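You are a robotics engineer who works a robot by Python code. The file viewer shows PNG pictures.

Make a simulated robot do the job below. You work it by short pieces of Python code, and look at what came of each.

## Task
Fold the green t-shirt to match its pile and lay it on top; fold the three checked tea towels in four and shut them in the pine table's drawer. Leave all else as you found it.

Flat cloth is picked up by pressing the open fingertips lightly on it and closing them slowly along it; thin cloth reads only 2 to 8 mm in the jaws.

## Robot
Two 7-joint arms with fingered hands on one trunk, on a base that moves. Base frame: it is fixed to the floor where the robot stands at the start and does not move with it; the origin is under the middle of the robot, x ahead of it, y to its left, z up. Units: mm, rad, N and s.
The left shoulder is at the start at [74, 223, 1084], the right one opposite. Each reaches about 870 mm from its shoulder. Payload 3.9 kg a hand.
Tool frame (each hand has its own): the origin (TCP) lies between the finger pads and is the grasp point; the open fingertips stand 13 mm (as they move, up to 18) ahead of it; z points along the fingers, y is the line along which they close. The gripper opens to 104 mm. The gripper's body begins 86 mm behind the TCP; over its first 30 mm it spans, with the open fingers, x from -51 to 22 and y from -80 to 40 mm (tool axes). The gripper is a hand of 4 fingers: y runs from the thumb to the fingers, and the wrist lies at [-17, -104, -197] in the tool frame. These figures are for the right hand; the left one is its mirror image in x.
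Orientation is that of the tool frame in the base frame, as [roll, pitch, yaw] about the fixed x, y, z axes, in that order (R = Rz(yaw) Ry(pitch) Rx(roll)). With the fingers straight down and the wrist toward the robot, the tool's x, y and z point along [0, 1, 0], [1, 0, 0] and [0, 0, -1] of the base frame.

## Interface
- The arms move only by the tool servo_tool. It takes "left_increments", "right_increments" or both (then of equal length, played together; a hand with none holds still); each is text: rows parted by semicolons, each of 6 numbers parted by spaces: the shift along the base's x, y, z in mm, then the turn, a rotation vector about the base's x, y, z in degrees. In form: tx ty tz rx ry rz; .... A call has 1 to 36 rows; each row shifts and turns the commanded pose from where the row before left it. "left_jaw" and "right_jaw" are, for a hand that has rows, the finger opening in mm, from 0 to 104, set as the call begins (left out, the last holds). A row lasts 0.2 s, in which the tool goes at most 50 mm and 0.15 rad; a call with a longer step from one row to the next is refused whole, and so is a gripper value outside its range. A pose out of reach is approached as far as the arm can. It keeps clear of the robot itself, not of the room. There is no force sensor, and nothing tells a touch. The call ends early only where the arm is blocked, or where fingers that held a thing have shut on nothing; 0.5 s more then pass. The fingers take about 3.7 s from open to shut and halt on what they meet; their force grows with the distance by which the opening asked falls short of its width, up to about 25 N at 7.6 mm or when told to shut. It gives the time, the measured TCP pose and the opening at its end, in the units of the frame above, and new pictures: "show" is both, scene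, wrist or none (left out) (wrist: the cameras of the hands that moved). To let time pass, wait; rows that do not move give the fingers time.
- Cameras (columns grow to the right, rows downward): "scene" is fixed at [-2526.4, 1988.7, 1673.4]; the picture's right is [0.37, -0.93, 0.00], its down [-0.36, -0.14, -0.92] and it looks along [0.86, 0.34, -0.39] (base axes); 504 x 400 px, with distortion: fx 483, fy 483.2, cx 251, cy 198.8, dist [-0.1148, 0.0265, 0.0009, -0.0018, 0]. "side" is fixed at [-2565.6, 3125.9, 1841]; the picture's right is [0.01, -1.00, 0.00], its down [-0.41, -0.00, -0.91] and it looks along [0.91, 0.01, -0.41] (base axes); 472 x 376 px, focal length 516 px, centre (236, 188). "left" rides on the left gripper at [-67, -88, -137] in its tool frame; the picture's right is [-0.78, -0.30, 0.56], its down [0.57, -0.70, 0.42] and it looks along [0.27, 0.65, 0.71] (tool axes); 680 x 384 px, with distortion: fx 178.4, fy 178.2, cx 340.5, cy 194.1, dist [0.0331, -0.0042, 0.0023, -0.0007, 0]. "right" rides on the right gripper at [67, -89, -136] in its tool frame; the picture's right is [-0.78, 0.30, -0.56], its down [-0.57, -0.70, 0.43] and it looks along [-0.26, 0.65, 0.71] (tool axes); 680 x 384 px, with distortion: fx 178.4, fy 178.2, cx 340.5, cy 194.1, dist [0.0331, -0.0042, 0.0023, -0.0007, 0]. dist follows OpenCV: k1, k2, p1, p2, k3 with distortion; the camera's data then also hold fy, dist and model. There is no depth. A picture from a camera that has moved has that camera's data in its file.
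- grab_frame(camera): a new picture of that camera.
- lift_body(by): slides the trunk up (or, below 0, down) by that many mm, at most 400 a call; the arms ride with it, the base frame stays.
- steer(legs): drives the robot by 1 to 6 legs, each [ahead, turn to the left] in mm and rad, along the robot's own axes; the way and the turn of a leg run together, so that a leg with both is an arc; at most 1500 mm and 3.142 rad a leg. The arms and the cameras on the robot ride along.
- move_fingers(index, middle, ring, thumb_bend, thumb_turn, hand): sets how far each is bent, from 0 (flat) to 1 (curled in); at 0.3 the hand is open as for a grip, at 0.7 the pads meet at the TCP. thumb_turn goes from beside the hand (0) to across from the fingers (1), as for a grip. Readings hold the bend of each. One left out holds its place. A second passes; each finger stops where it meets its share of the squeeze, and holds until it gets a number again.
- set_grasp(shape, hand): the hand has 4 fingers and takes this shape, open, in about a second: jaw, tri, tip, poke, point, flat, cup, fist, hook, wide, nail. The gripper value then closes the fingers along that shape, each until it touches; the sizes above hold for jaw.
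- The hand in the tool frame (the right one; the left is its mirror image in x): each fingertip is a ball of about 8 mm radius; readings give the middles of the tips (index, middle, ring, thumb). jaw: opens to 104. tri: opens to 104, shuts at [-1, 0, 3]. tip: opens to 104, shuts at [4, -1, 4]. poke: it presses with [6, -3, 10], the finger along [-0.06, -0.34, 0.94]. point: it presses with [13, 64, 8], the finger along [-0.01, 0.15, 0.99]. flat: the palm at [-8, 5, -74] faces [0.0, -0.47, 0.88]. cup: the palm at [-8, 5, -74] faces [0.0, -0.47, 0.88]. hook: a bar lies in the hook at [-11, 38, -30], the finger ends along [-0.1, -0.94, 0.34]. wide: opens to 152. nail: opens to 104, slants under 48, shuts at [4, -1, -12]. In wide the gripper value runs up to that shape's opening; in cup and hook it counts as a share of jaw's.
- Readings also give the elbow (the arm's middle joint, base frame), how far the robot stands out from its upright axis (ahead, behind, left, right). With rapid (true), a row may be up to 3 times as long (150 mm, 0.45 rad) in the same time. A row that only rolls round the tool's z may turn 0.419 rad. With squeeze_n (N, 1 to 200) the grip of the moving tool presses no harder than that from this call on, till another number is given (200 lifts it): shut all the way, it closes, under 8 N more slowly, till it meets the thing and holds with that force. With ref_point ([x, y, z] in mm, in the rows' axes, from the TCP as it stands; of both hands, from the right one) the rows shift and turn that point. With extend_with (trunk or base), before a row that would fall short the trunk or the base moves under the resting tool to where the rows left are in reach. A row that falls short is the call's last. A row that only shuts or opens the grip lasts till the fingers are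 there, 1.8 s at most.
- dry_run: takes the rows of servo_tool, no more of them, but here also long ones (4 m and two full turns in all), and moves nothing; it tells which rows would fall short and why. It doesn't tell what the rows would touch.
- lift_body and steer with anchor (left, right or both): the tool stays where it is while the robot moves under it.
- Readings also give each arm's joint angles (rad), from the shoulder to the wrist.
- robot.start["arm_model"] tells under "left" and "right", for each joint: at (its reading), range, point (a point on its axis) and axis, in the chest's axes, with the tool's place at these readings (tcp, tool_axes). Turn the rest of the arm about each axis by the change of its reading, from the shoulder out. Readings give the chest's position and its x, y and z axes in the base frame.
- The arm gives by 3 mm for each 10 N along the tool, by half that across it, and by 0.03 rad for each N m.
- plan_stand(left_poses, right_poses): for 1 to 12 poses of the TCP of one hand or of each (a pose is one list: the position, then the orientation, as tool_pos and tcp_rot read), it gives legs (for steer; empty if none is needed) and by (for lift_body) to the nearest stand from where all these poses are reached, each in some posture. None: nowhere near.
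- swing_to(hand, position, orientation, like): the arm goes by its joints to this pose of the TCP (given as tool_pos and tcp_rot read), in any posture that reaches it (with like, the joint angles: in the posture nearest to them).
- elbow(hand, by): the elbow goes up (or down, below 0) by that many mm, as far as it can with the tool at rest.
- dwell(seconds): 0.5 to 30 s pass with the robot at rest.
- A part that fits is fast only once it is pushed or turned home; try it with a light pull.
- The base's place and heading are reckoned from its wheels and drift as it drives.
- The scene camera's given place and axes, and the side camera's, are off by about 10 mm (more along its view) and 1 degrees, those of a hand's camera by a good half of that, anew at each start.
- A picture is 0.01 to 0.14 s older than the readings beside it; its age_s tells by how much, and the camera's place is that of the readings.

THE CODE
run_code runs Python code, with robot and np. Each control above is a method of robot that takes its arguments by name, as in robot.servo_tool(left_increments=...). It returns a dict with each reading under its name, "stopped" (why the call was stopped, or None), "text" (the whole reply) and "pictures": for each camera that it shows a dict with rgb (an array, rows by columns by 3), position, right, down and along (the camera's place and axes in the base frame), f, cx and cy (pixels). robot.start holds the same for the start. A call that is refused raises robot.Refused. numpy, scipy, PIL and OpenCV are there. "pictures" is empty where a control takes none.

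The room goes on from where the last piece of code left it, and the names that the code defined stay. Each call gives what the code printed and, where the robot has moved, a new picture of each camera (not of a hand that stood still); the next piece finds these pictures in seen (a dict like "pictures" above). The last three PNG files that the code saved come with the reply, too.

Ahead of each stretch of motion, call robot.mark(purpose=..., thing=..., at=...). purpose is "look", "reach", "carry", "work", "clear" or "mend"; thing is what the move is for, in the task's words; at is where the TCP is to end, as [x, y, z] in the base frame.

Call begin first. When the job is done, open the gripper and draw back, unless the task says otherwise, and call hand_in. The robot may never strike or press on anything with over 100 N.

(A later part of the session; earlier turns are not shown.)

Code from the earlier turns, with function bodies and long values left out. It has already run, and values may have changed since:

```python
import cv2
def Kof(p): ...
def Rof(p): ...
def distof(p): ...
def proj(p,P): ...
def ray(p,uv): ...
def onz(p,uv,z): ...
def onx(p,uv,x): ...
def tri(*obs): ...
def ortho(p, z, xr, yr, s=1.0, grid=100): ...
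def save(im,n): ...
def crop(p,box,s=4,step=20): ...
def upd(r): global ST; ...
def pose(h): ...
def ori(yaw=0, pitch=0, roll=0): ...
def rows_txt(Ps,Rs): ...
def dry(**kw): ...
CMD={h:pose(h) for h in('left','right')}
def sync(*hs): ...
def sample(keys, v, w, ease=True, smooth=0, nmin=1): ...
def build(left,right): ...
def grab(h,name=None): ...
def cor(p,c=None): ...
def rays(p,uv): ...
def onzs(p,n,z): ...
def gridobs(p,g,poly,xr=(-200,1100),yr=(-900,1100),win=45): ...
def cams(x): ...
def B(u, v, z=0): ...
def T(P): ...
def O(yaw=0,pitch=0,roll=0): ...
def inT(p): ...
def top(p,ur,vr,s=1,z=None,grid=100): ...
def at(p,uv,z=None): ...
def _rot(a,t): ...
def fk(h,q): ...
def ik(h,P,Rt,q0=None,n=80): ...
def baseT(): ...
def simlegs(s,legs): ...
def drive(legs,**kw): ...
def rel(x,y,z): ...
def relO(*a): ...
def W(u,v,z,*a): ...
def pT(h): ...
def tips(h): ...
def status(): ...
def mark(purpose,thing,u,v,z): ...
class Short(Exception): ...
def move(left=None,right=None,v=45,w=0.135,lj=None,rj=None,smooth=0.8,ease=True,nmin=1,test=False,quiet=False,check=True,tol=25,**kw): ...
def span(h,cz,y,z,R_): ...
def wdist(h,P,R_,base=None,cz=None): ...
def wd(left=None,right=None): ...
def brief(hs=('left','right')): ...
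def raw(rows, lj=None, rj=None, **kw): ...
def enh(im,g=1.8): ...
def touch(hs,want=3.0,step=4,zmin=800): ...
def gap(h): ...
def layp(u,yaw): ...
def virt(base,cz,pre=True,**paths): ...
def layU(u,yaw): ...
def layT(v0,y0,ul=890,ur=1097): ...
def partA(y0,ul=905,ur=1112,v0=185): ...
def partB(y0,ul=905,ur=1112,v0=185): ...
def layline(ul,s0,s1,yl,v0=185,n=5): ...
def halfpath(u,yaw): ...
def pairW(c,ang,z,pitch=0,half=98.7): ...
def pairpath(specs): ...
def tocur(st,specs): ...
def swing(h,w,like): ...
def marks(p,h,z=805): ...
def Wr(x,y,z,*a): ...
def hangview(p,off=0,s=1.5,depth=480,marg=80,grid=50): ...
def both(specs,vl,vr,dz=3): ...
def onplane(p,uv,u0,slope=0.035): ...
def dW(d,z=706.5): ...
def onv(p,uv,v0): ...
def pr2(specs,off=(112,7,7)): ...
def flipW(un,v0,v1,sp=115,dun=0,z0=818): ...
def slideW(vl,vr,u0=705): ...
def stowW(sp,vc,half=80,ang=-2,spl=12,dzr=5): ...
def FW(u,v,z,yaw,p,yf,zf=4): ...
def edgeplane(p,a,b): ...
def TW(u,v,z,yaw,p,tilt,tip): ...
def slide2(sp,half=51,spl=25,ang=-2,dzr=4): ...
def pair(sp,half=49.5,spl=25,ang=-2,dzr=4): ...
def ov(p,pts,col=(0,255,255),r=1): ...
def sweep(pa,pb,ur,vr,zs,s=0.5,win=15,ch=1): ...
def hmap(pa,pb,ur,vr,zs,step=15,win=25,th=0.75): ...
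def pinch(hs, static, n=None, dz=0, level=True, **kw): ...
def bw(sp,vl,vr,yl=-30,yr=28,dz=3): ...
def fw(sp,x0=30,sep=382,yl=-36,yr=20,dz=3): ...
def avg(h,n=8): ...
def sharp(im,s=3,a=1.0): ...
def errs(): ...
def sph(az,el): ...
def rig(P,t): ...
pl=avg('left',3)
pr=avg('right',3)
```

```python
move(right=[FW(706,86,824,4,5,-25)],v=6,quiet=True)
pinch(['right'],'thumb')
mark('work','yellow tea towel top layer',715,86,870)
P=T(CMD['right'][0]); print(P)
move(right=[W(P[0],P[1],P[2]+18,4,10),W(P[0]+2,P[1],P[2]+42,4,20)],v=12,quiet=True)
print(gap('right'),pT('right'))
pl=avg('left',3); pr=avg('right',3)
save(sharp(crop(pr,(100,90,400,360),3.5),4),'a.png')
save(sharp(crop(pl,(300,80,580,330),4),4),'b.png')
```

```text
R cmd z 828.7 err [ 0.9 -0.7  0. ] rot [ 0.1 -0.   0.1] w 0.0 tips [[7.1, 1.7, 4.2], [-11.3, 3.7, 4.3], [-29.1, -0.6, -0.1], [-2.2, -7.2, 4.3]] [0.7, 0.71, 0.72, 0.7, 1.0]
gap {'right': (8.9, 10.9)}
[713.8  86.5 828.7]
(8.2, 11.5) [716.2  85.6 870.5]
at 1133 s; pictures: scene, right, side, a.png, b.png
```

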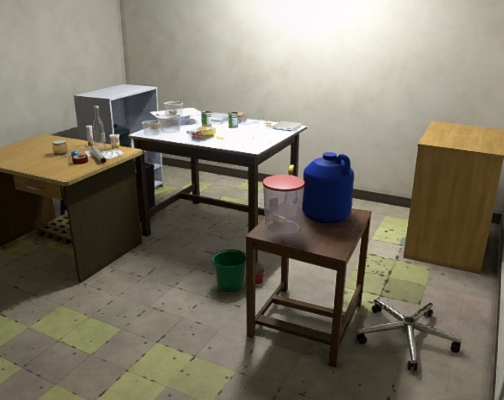

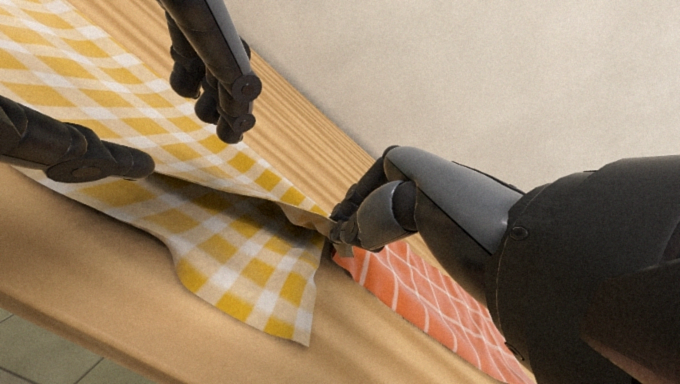

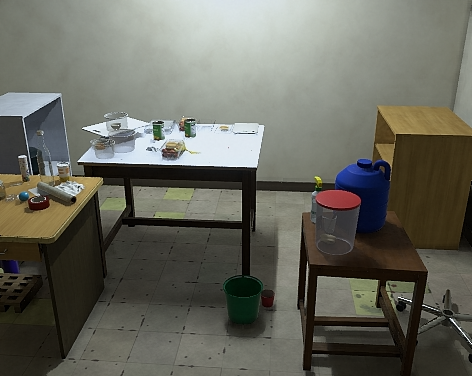

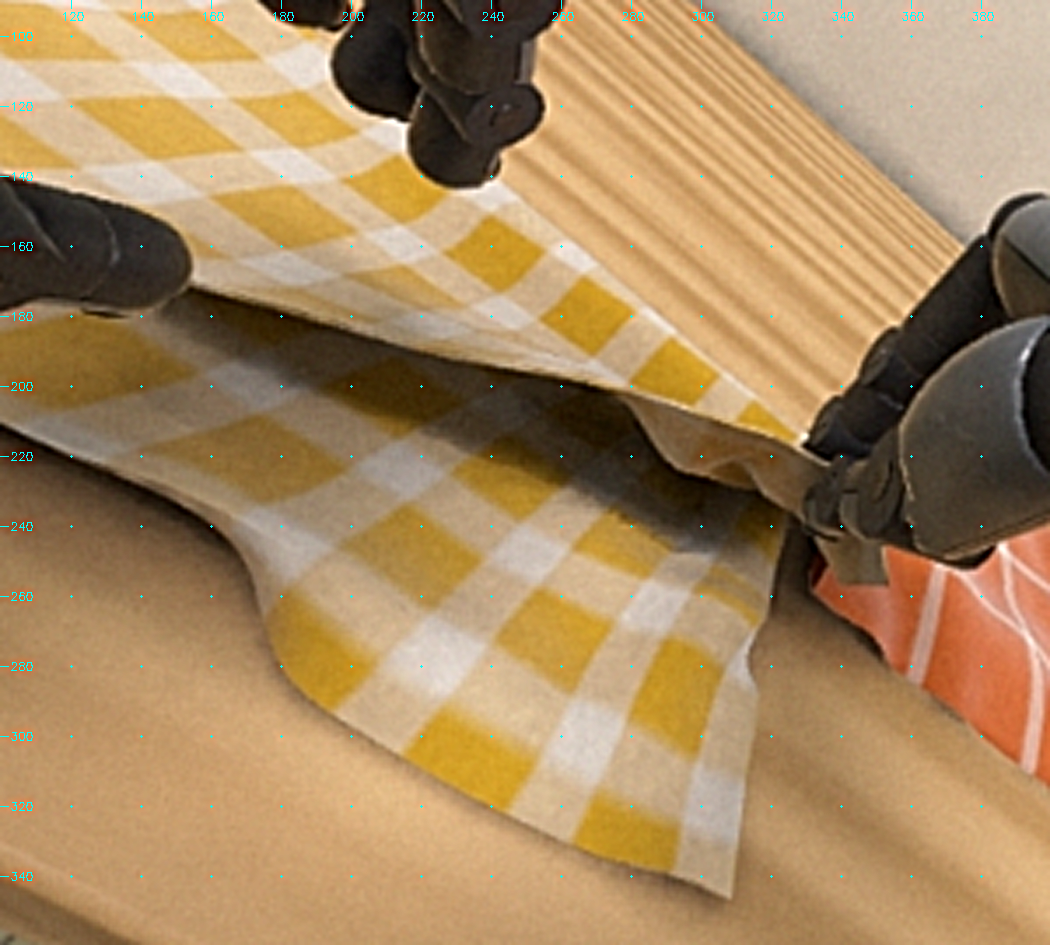

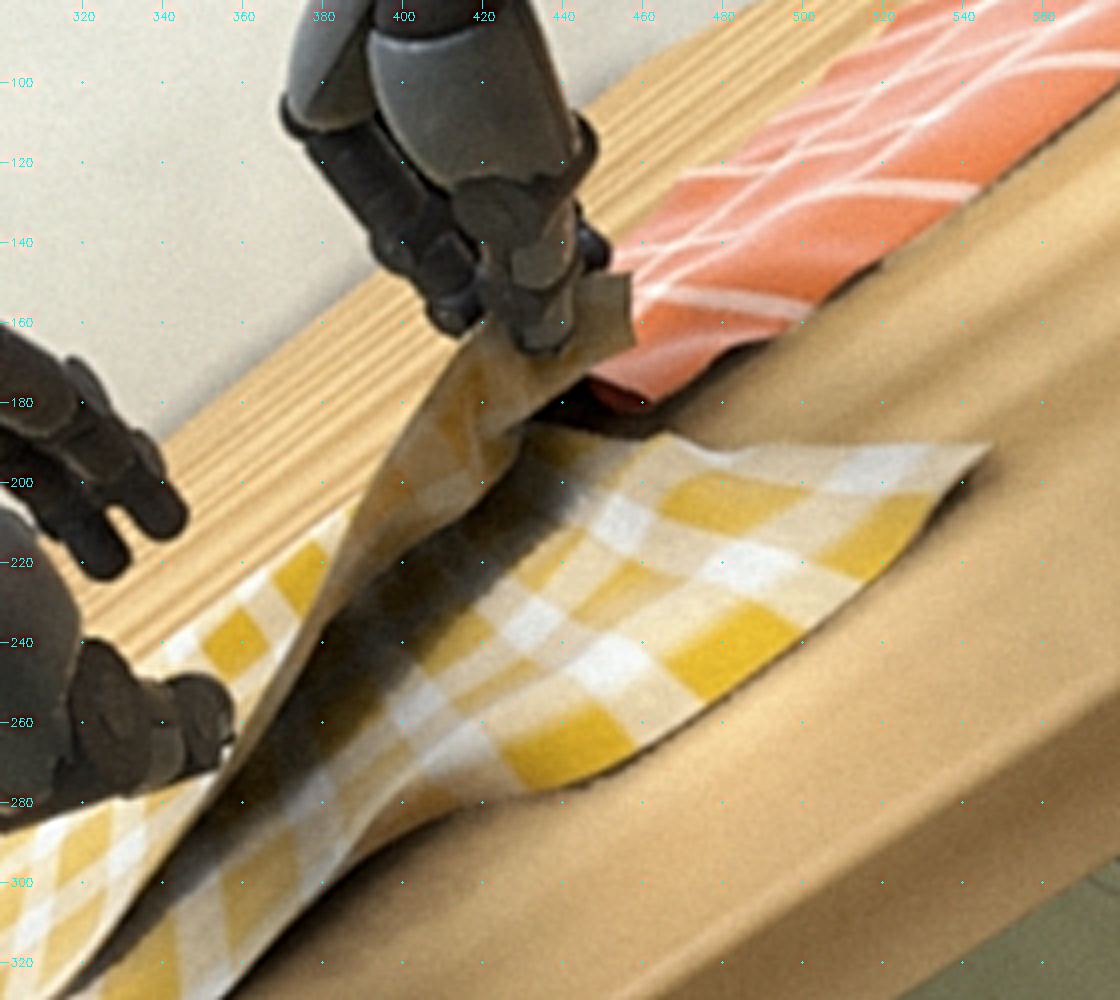

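```python
print(status())
```

```text
L T [673.7 210.5 879.8] err [ 2.   0.  -0.7] rerr 0.2 w 35.7 elb [176. 428. 908.] q [-0.42, 0.59, -0.37, 2.37, -0.34, -0.55, 0.73]
   tips [[-8.7, 24.6, 4.1], [11.4, 25.6, 4.1], [32.2, 25.1, -0.1], [-0.4, -25.6, 2.5]]
R T [716.2  85.6 870.5] err [ 0.4 -1.  -0.2] rerr 0.3 w 0.0 elb [ 389. -223.  900.] q [0.51, 0.27, -1.01, 1.9, -0.28, -1.4, 1.09]
   tips [[7.4, 0.4, 4.9], [-11.3, 3.7, 4.3], [-29.1, -0.6, -0.1], [-2.2, -7.8, 2.5]]
t 1132.5 baseT [173.7  56.1] -4.4 chest z 1140.0
None
at 1133 s; pictures: none, as the robot has not moved
```

```python
pl=avg('left'); pr=avg('right')
save(cv2.resize(enh(pl['rgb'],0.8),None,fx=2,fy=2,interpolation=cv2.INTER_CUBIC),'l.png')
save(cv2.resize(enh(pr['rgb'],0.8),None,fx=2,fy=2,interpolation=cv2.INTER_CUBIC),'r.png')
save(top(pl,(580,950),(-50,600),1.8,z=808,grid=50),'t.png')
print(tips('left').round(), tips('right').round())
```

```text
[[693. 196. 892.]
 [699. 216. 892.]
 [701. 236. 895.]
 [656. 215. 862.]] [[718.  93. 866.]
 [722.  75. 868.]
 [718.  57. 870.]
 [710.  83. 866.]]
at 1133 s; pictures: l.png, r.png, t.png
```

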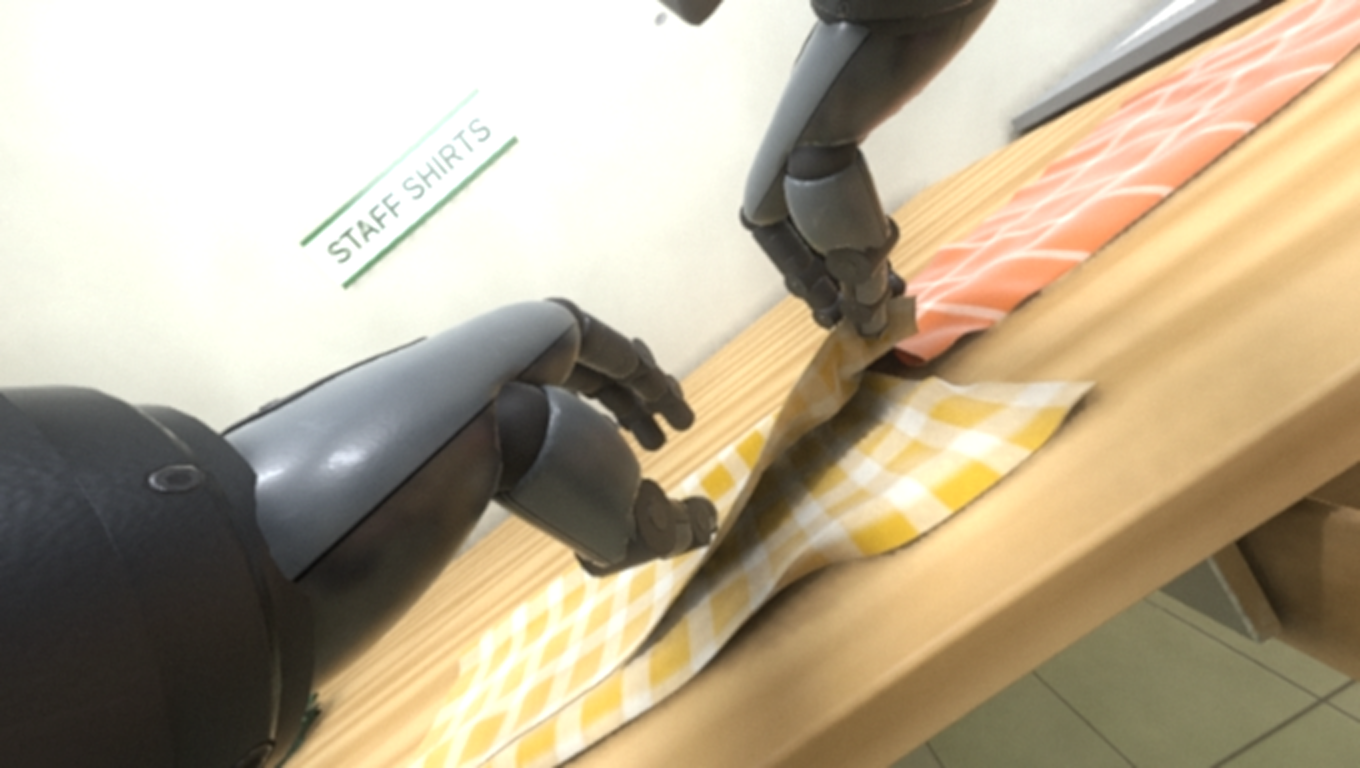

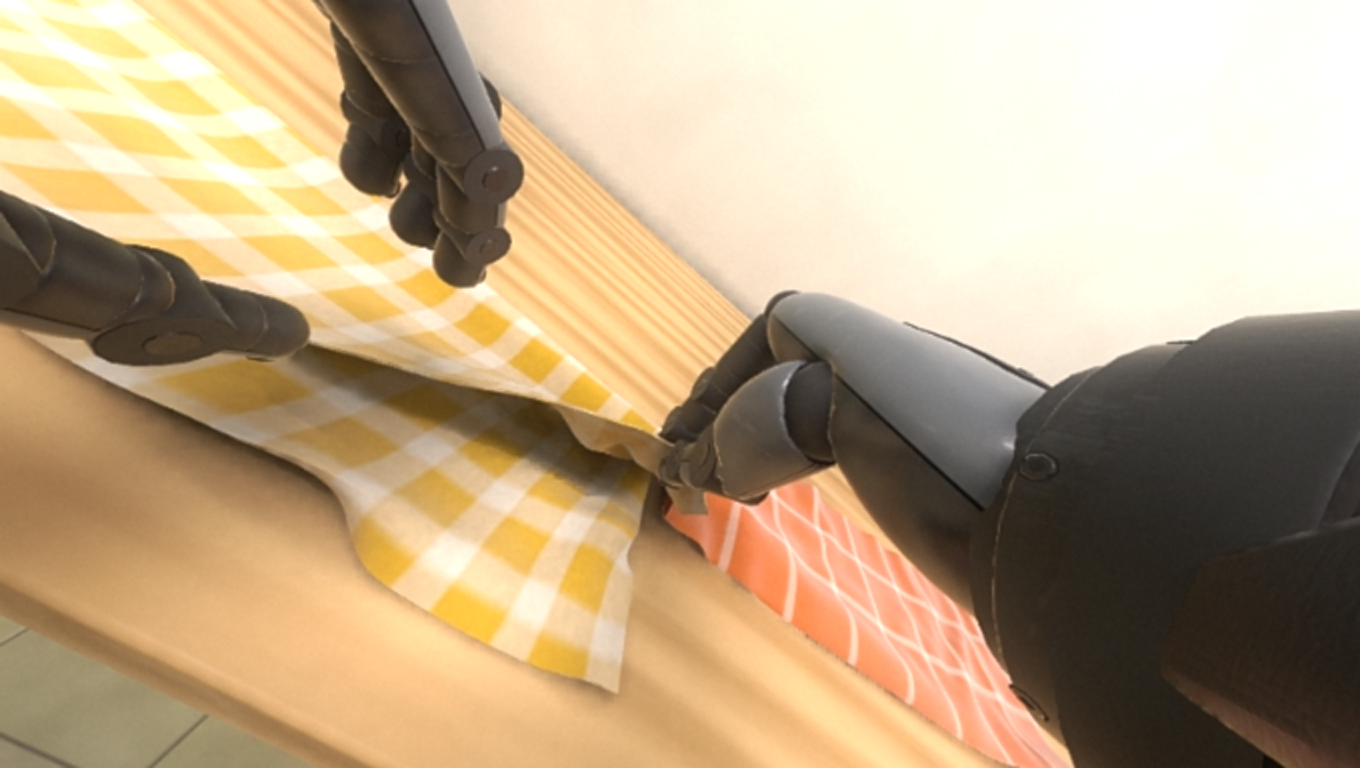

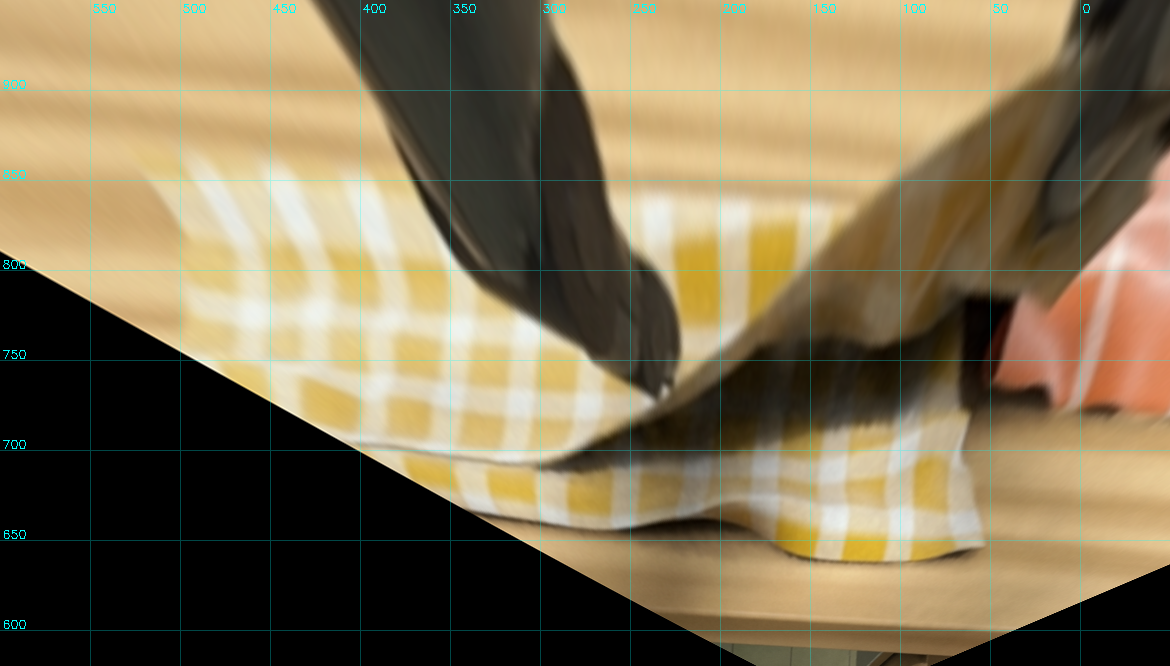

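```python
Lp=np.array([(835,335),(800,385),(772,432),(757,470),(738,505),(712,548),(680,595),(650,638)])/2
Rp=np.array([(665,445),(610,420),(555,403),(500,394),(440,380),(380,364),(312,345),(200,310),(100,280)])/2
Rs=np.concatenate([np.linspace(Rp[i],Rp[i+1],20) for i in range(len(Rp)-1)])
for a in Lp:
    res=[tri((inT(pl),a),(inT(pr),b)) for b in Rs]
    if isinstance(res[0],tuple):
        k=np.argmin([np.max(r[1]) for r in res]); print(a*2,Rs[k]*2,res[k])
    else: print(res[0]); break
```

```text
[835. 335.] [659.2 442.4] (array([715. ,  97.6, 868.1]), array([0.1, 0.1]))
[800. 385.] [589.7 413.7] (array([715. , 131. , 857.7]), array([0.2, 0.2]))
[772. 432.] [511.6 395.9] (array([703.1, 162. , 851.1]), array([0., 0.]))
[757. 470.] [462.1 385.2] (array([705.4, 181.7, 838. ]), array([0.1, 0.1]))
[738. 505.] [405.3 370.7] (array([701.8, 202.3, 830.7]), array([0.1, 0.1]))
[712. 548.] [329.9 350. ] (array([697.3, 227.8, 823. ]), array([0.1, 0.1]))
[680. 595.] [229.5 319.2] (array([688.8, 254.8, 819.3]), array([0.1, 0.1]))
[650. 638.] [131.6 289.5] (array([682.3, 277.8, 815.7]), array([0.1, 0.1]))
at 1133 s; pictures: none, as the robot has not moved
```

```python
q=inT(pr); th=tips('left')[3]
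n=np.array([np.sin(np.radians(15)),np.cos(np.radians(15)),0])
for a in [(283,330),(308,330),(260,358),(170,343),(140,364),(95,350),(0,310),(170,255),(290,303)]:
    d=ray(q,np.array(a)/2); s=np.dot(th-q['position'],n)/np.dot(d,n); print(a,(q['position']+s*d).round())
ent=[FW(668,196,838,-15,36,-25.6,2.5),FW(690,190,825,-15,35,-25.6,2.5),FW(724,190,823,-15,35,-25.6,2.5)]
move(left=ent,test=True)
print([T(e[0]).round() for e in ent])
```

```text
(283, 330) [662. 213. 863.]
(308, 330) [668. 212. 862.]
(260, 358) [659. 214. 853.]
(170, 343) [644. 218. 863.]
(140, 364) [640. 219. 858.]
(95, 350) [635. 220. 864.]
(0, 310) [627. 223. 876.]
(170, 255) [644. 218. 888.]
(290, 303) [663. 213. 873.]
4 rows: every row is in reach
[array([687., 191., 855.]), array([709., 185., 842.]), array([743., 185., 840.])]
at 1133 s; pictures: scene, side
```

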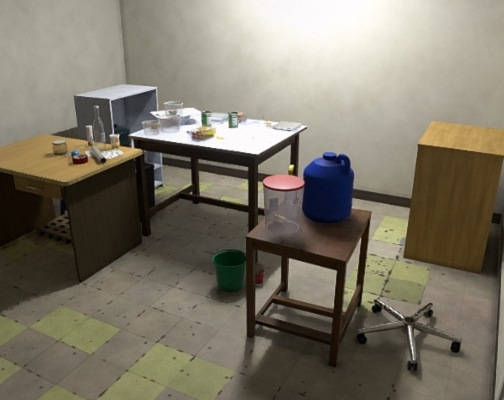

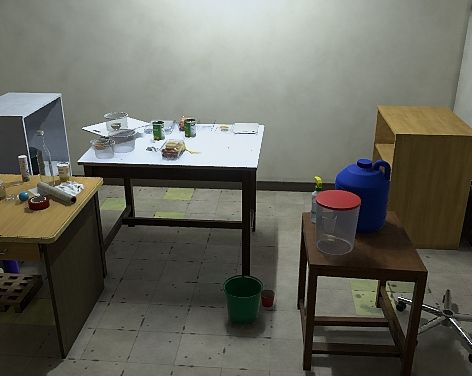

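```python
mark('reach','yellow tea towel',740,185,840)
ent=[FW(668,194,840,-15,34,-25.6,2.5),FW(690,186,826,-15,32,-25.6,2.5),FW(724,188,823,-15,32,-25.6,2.5)]
move(left=ent,v=25)
print(tips('left').round())
pl=avg('left',4); pr=avg('right',4)
save(cv2.resize(enh(pl['rgb'],0.8),None,fx=2,fy=2,interpolation=cv2.INTER_CUBIC),'l.png')
save(cv2.resize(enh(pr['rgb'],0.8),None,fx=2,fy=2,interpolation=cv2.INTER_CUBIC),'r.png')
```

```text
L T [746.1 182.9 837.9] err [ 2.4  0.2 -0.8] rerr 0.2 w 35.7 elb [267. 415. 886.] q [-0.1, 0.56, -0.46, 2.11, -0.22, -0.67, 0.72]
   tips [[-8.7, 24.6, 4.1], [11.4, 25.6, 4.1], [32.2, 25.1, -0.1], [-0.4, -25.6, 2.5]]
R T [716.6  86.1 870. ] err [ 0.8 -0.4 -0.7] rerr 0.3 w 0.0 elb [ 392. -225.  902.] q [0.52, 0.28, -1.02, 1.9, -0.27, -1.4, 1.1]
   tips [[7.4, 0.4, 4.9], [-11.3, 3.7, 4.3], [-29.1, -0.6, -0.1], [-2.2, -7.8, 2.5]]
t 1134.2 baseT [173.7  56.2] -4.4 chest z 1139.6
[[766. 169. 847.]
 [772. 188. 848.]
 [775. 209. 851.]
 [726. 188. 822.]]
at 1134 s; pictures: scene, left, side, l.png, r.png
```

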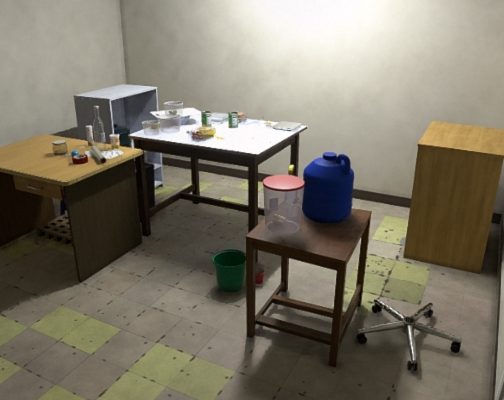

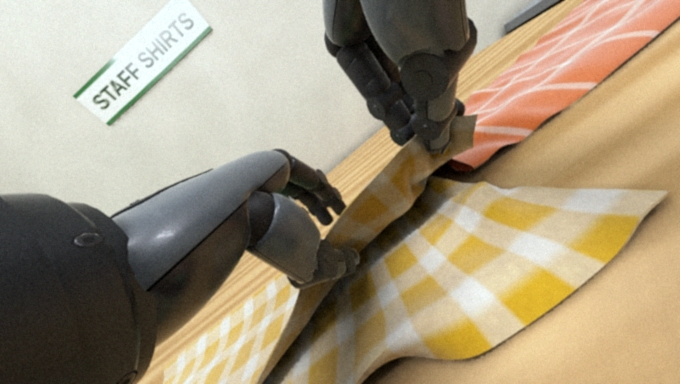

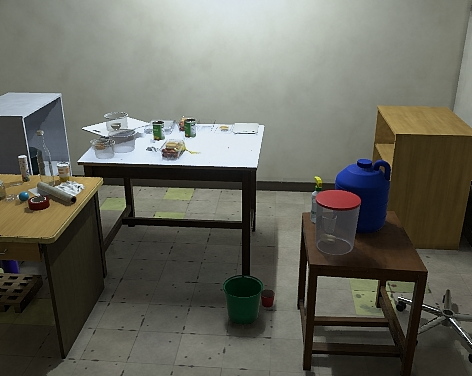

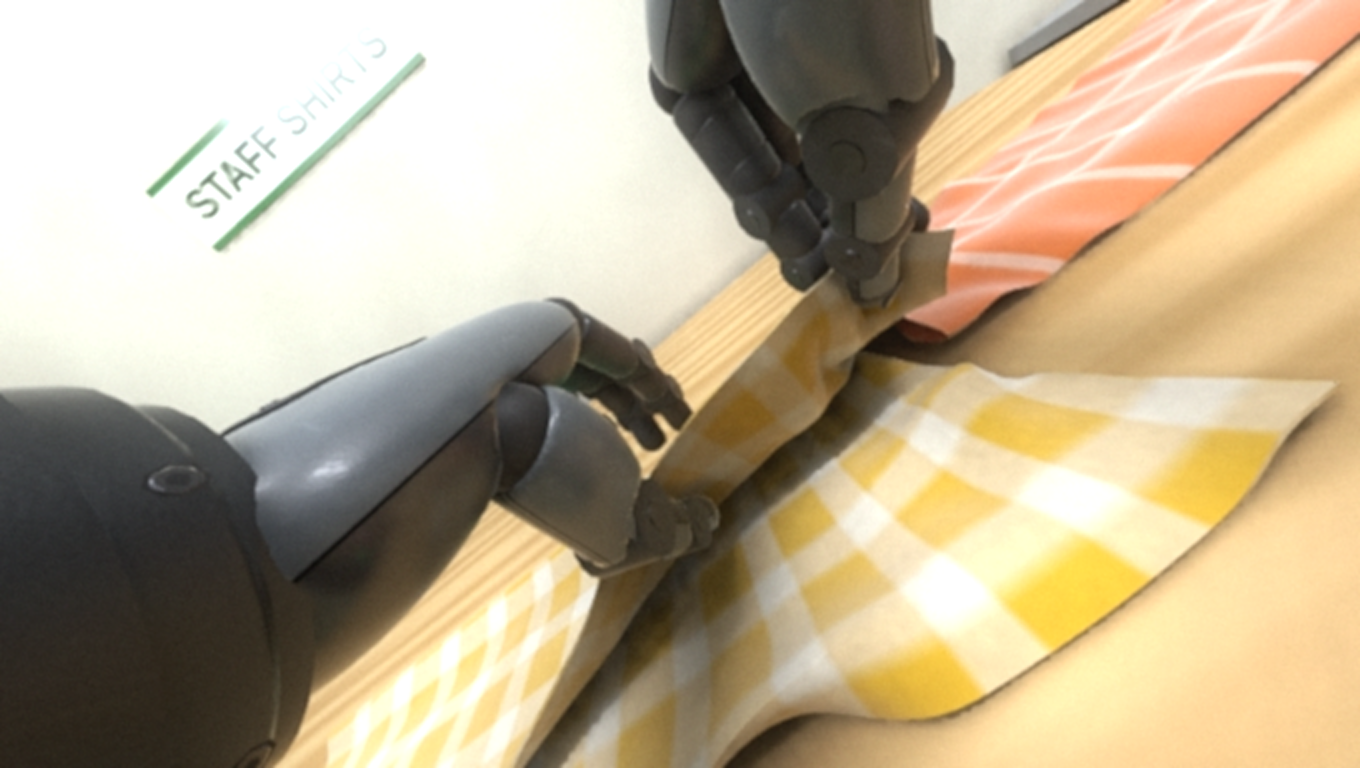

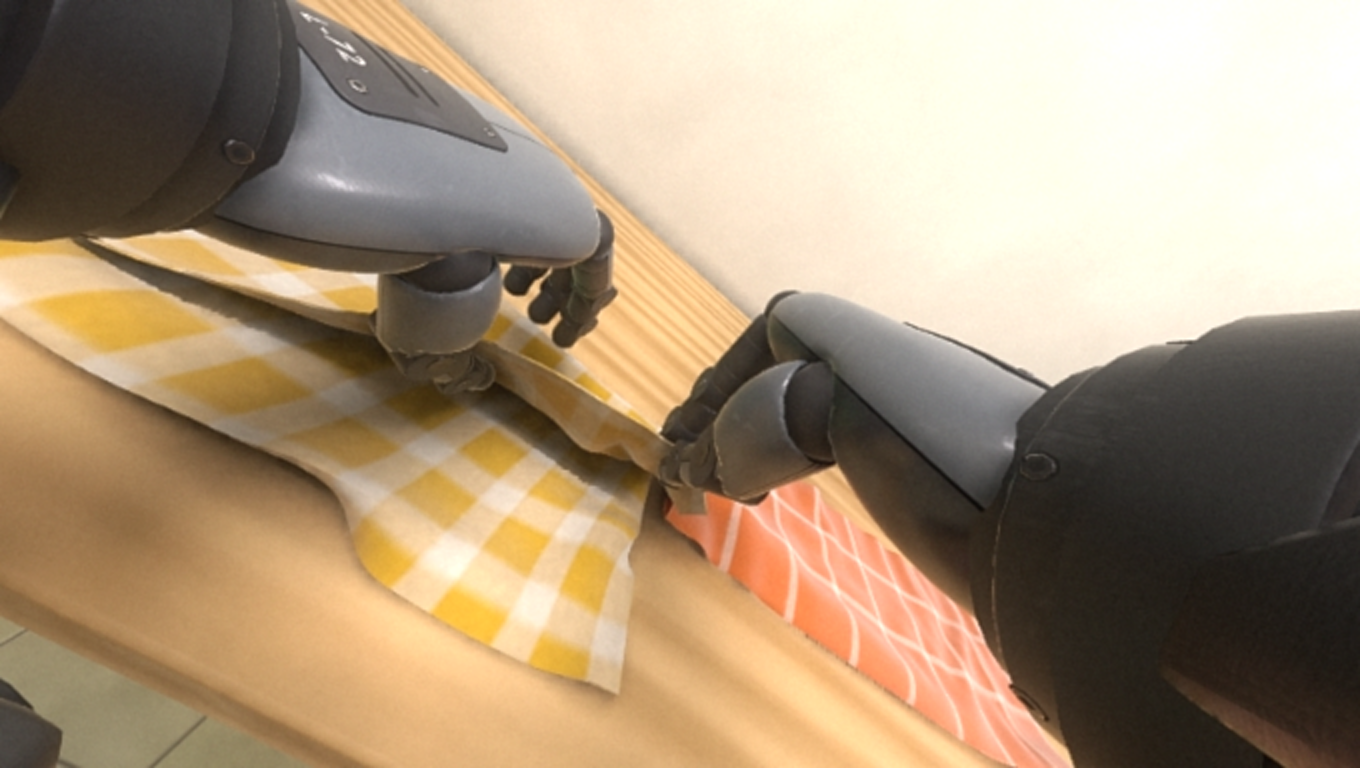

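```python
mark('reach','yellow tea towel',745,400,840)
ent=[FW(716,260,826,-12,32,-25.6,2.5),FW(718,330,827,-8,32,-25.6,2.5),FW(723,400,827,-4,32,-25.6,2.5)]
move(left=ent,v=18)
print(tips('left').round())
pl=avg('left',4); pr=avg('right',4)
save(cv2.resize(enh(pl['rgb'],0.8),None,fx=2,fy=2,interpolation=cv2.INTER_CUBIC),'l.png')
save(cv2.resize(enh(pr['rgb'],0.8),None,fx=2,fy=2,interpolation=cv2.INTER_CUBIC),'r.png')
save(top(pl,(580,950),(-50,600),1.8,z=810,grid=50),'t.png')
```

```text
L T [745.5 399.1 841.3] err [ 2.1  0.6 -1.4] rerr 0.3 w 35.7 elb [212. 489. 951.] q [-0.35, 0.84, -0.07, 2.05, 0.06, -0.44, 0.76]
   tips [[-8.7, 24.6, 4.1], [11.4, 25.6, 4.1], [32.2, 25.1, -0.1], [-0.4, -25.6, 2.5]]
R T [716.6  85.9 870. ] err [ 0.8 -0.6 -0.7] rerr 0.4 w 0.0 elb [ 392. -225.  902.] q [0.52, 0.28, -1.02, 1.9, -0.27, -1.4, 1.1]
   tips [[7.4, 0.4, 4.9], [-11.3, 3.7, 4.3], [-29.1, -0.6, -0.1], [-2.2, -7.8, 2.5]]
t 1137.5 baseT [173.7  56.1] -4.4 chest z 1140.0
[[768. 389. 851.]
 [770. 409. 851.]
 [769. 430. 855.]
 [725. 400. 826.]]
at 1138 s; pictures: scene, left, side, l.png, r.png, t.png
```

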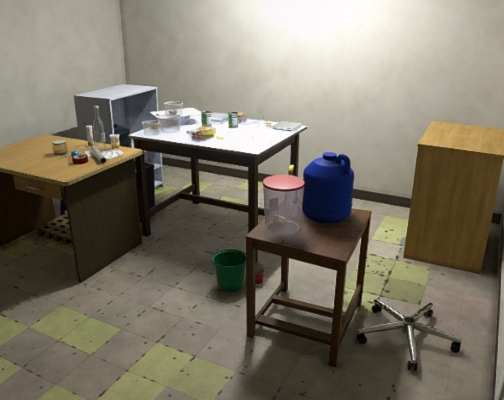

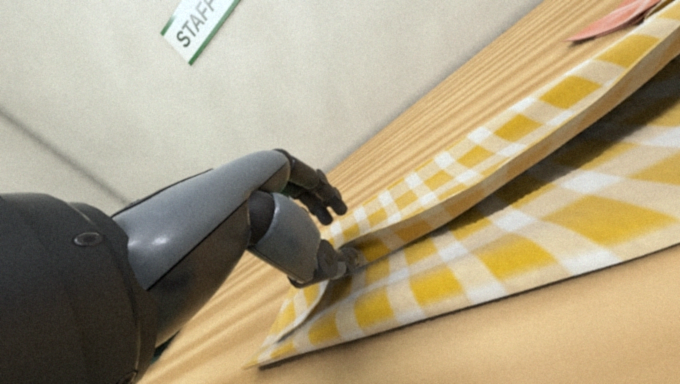

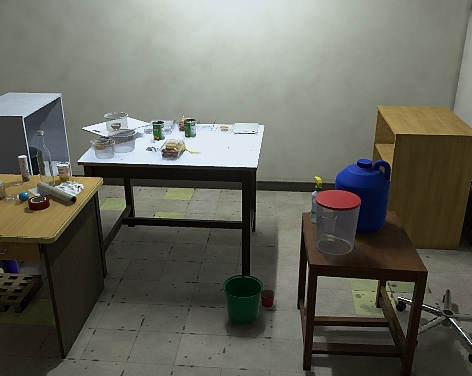

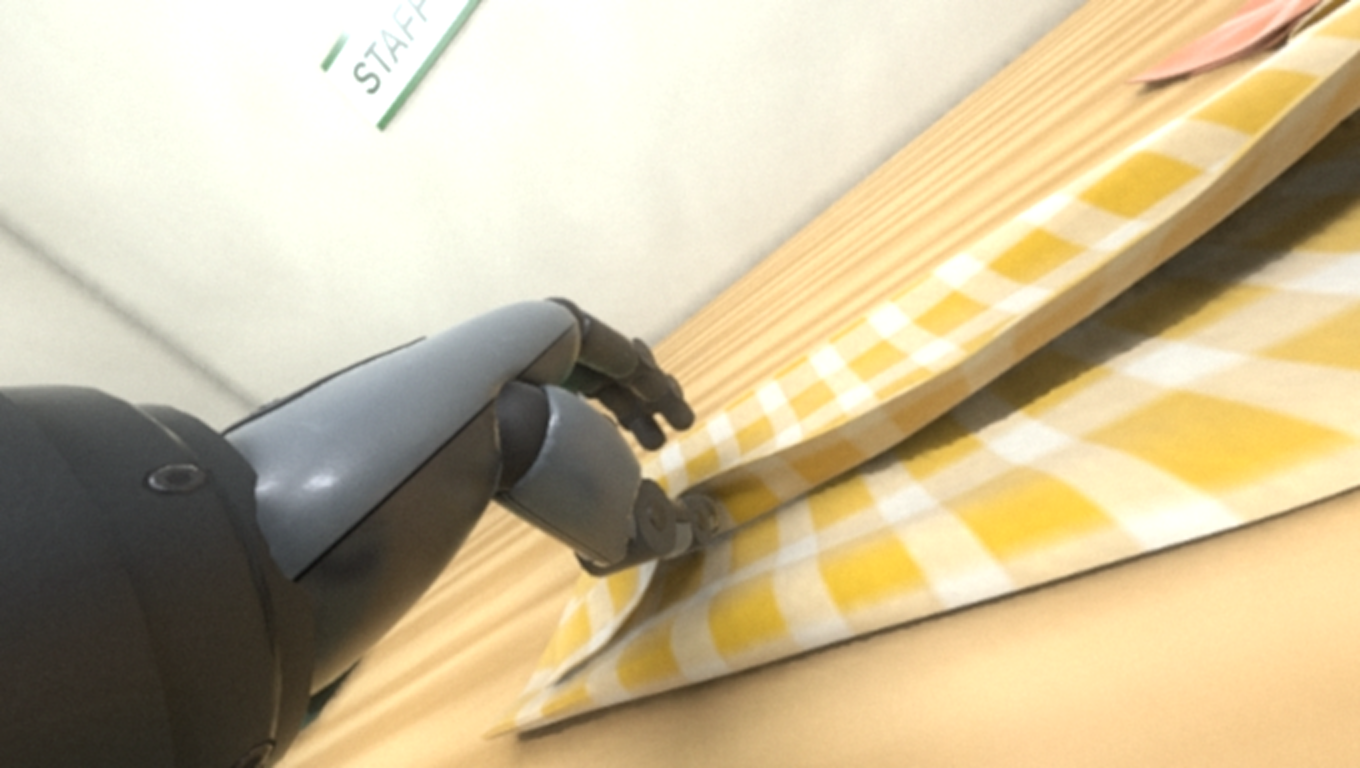

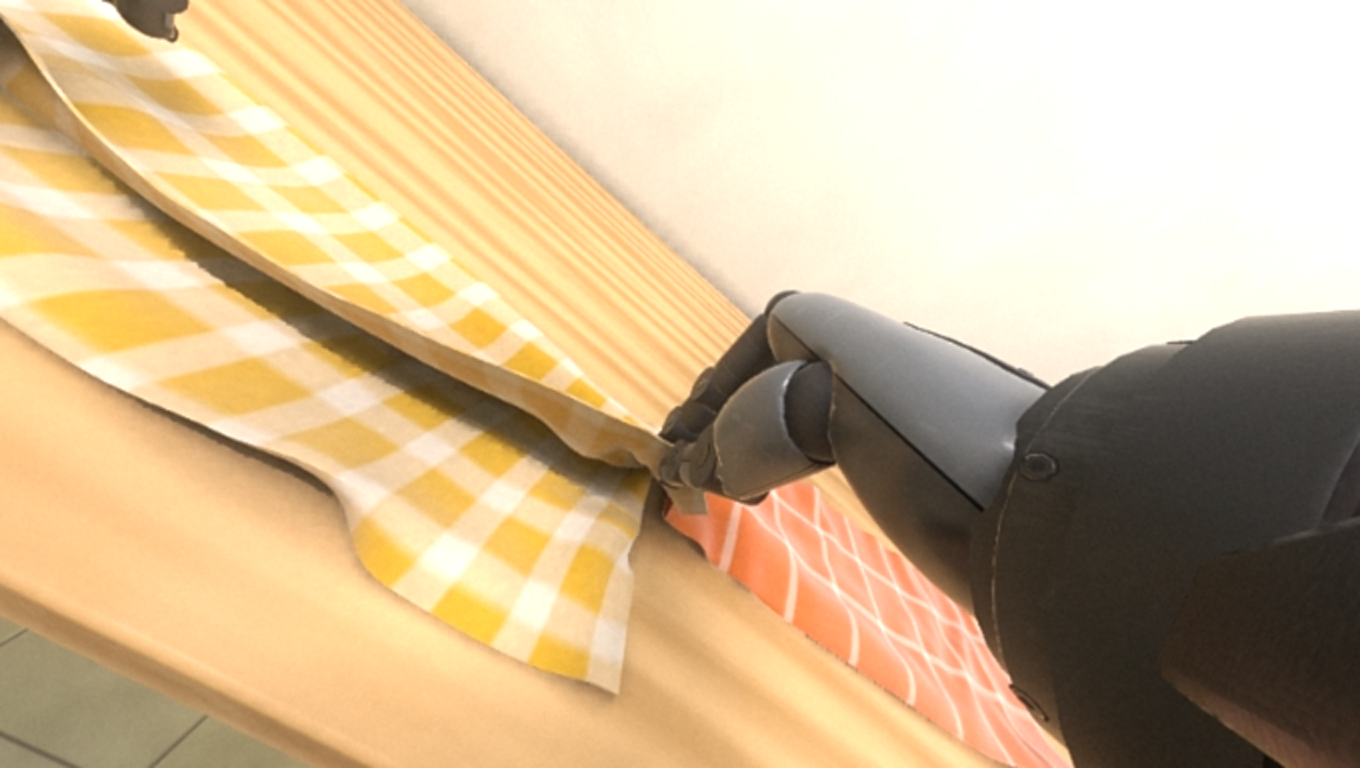

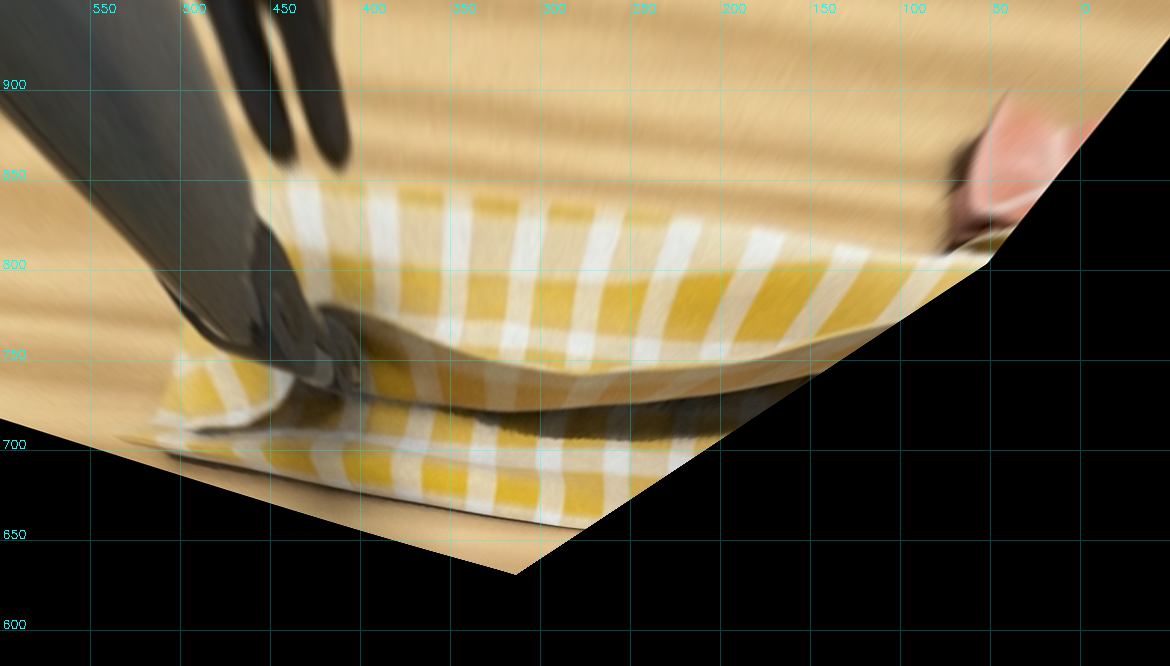

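```python
mark('reach','yellow tea towel',755,472,840)
move(left=[FW(733,470,827,0,30,-25.6,2.5)],v=18)
print(tips('left').round())
pl=avg('left',4)
save(crop(dict(pl,rgb=enh(pl['rgb'],0.8)),(220,130,460,384),4),'l.png')
save(top(pl,(580,950),(-50,600),1.8,z=810,grid=50),'t.png')
```

```text
L T [756.  469.9 840.9] err [ 2.  -0.1 -1.1] rerr 0.4 w 35.7 elb [220. 511. 977.] q [-0.35, 0.95, 0.0, 1.94, 0.21, -0.39, 0.76]
   tips [[-8.7, 24.6, 4.1], [11.4, 25.6, 4.1], [32.2, 25.1, -0.1], [-0.4, -25.6, 2.5]]
R T [716.7  85.9 869.9] err [ 0.9 -0.6 -0.8] rerr 0.4 w 0.0 elb [ 392. -225.  902.] q [0.52, 0.28, -1.02, 1.9, -0.27, -1.4, 1.1]
   tips [[7.4, 0.4, 4.9], [-11.3, 3.7, 4.3], [-29.1, -0.6, -0.1], [-2.2, -7.8, 2.5]]
t 1139.2 baseT [173.7  56.1] -4.4 chest z 1140.0
[[779. 461. 850.]
 [780. 481. 850.]
 [778. 502. 853.]
 [735. 469. 826.]]
at 1139 s; pictures: scene, left, side, l.png, t.png
```

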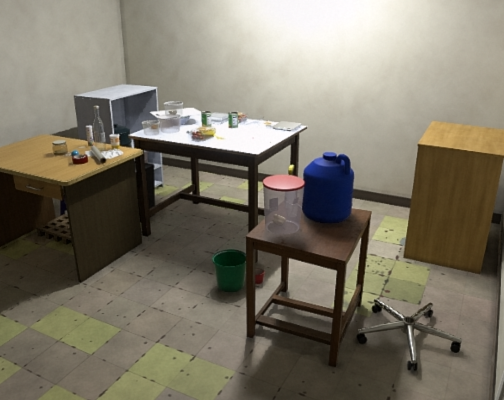

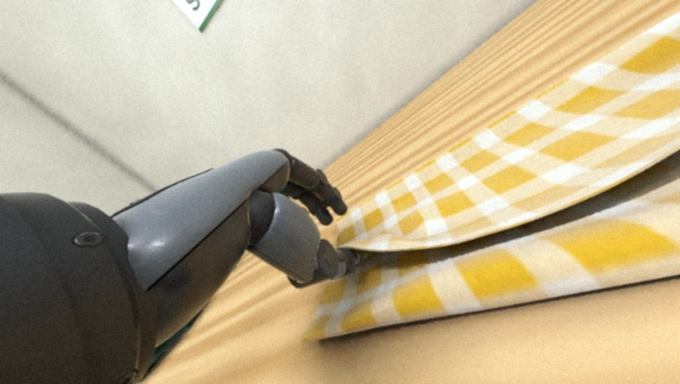

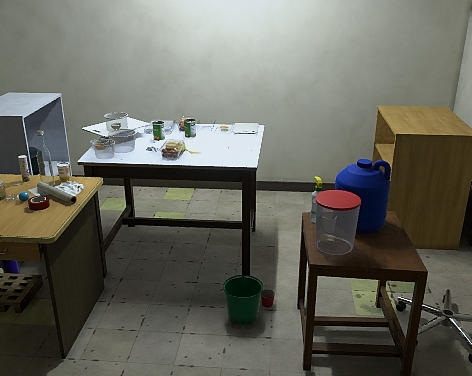

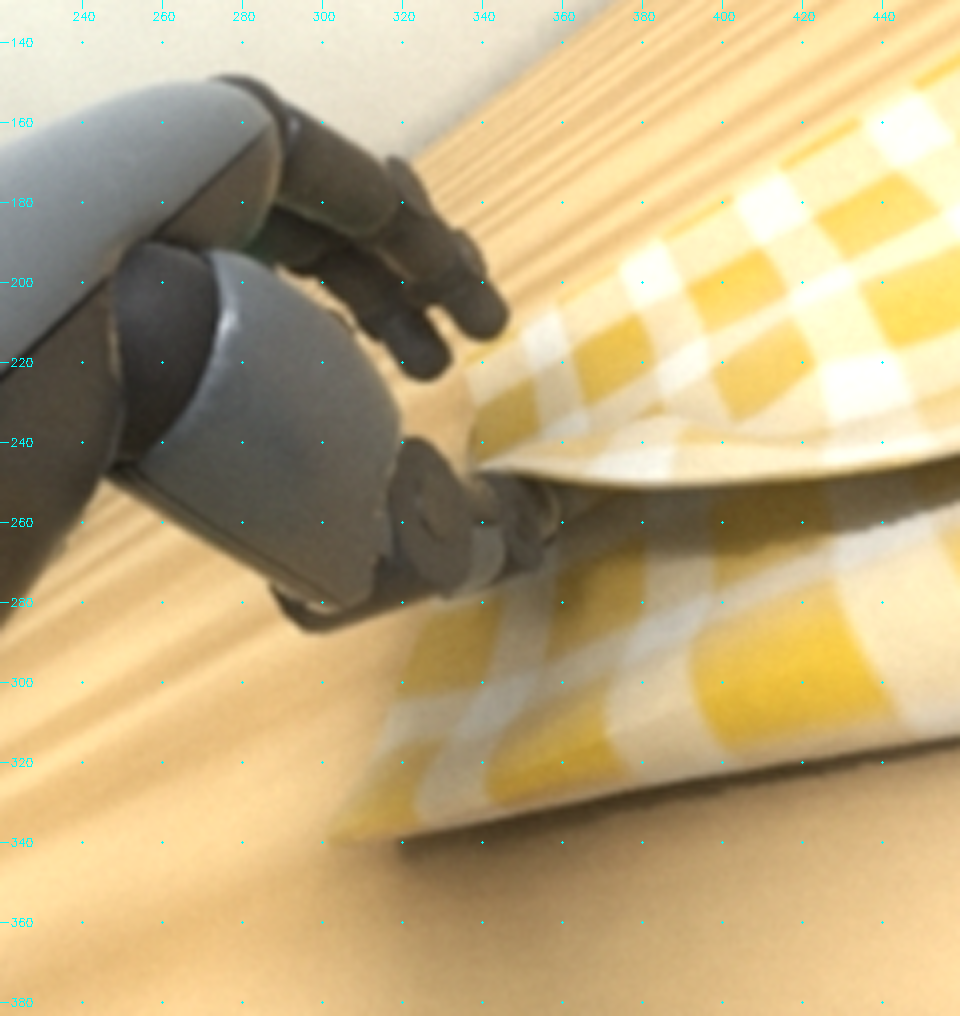

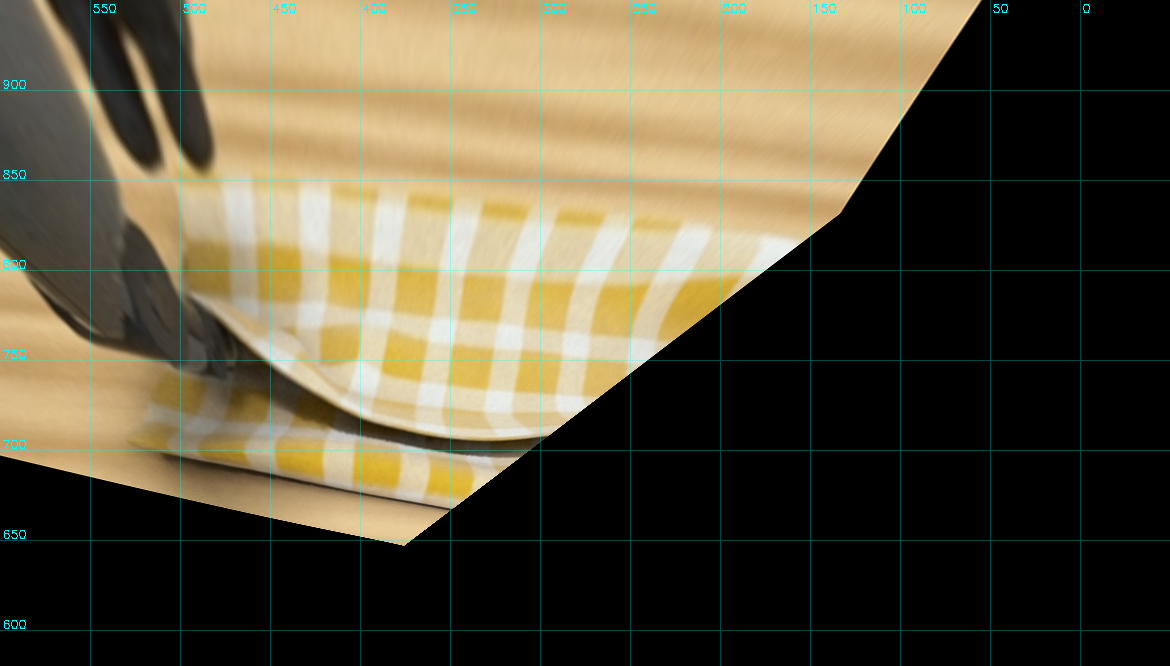

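```python
mark('reach','yellow tea towel',742,458,832)
move(left=[FW(736,457,827,0,30,-25.6,2.5)],v=12,quiet=True)
pinch(['left'],'thumb')
print(tips('left').round())
pl=avg('left',4)
save(crop(dict(pl,rgb=enh(pl['rgb'],0.8)),(220,130,460,384),4),'l.png')
save(top(pl,(580,950),(-50,600),1.8,z=810,grid=50),'t.png')
```

```text
L cmd z 833.6 err [ 2.3 -0.2 -1.2] rot [-0.2  0.1 -0.2] w 0.0 tips [[-6.8, 3.9, 4.2], [10.1, 0.8, 4.2], [29.2, 0.4, -0.1], [-0.5, -9.3, 3.8]] [0.69, 0.71, 0.72, 0.7, 1.0]
gap {'left': (13.2, 10.1)}
[[750. 450. 831.]
 [747. 467. 829.]
 [745. 486. 833.]
 [738. 456. 824.]]
at 1142 s; pictures: scene, left, side, l.png, t.png
```

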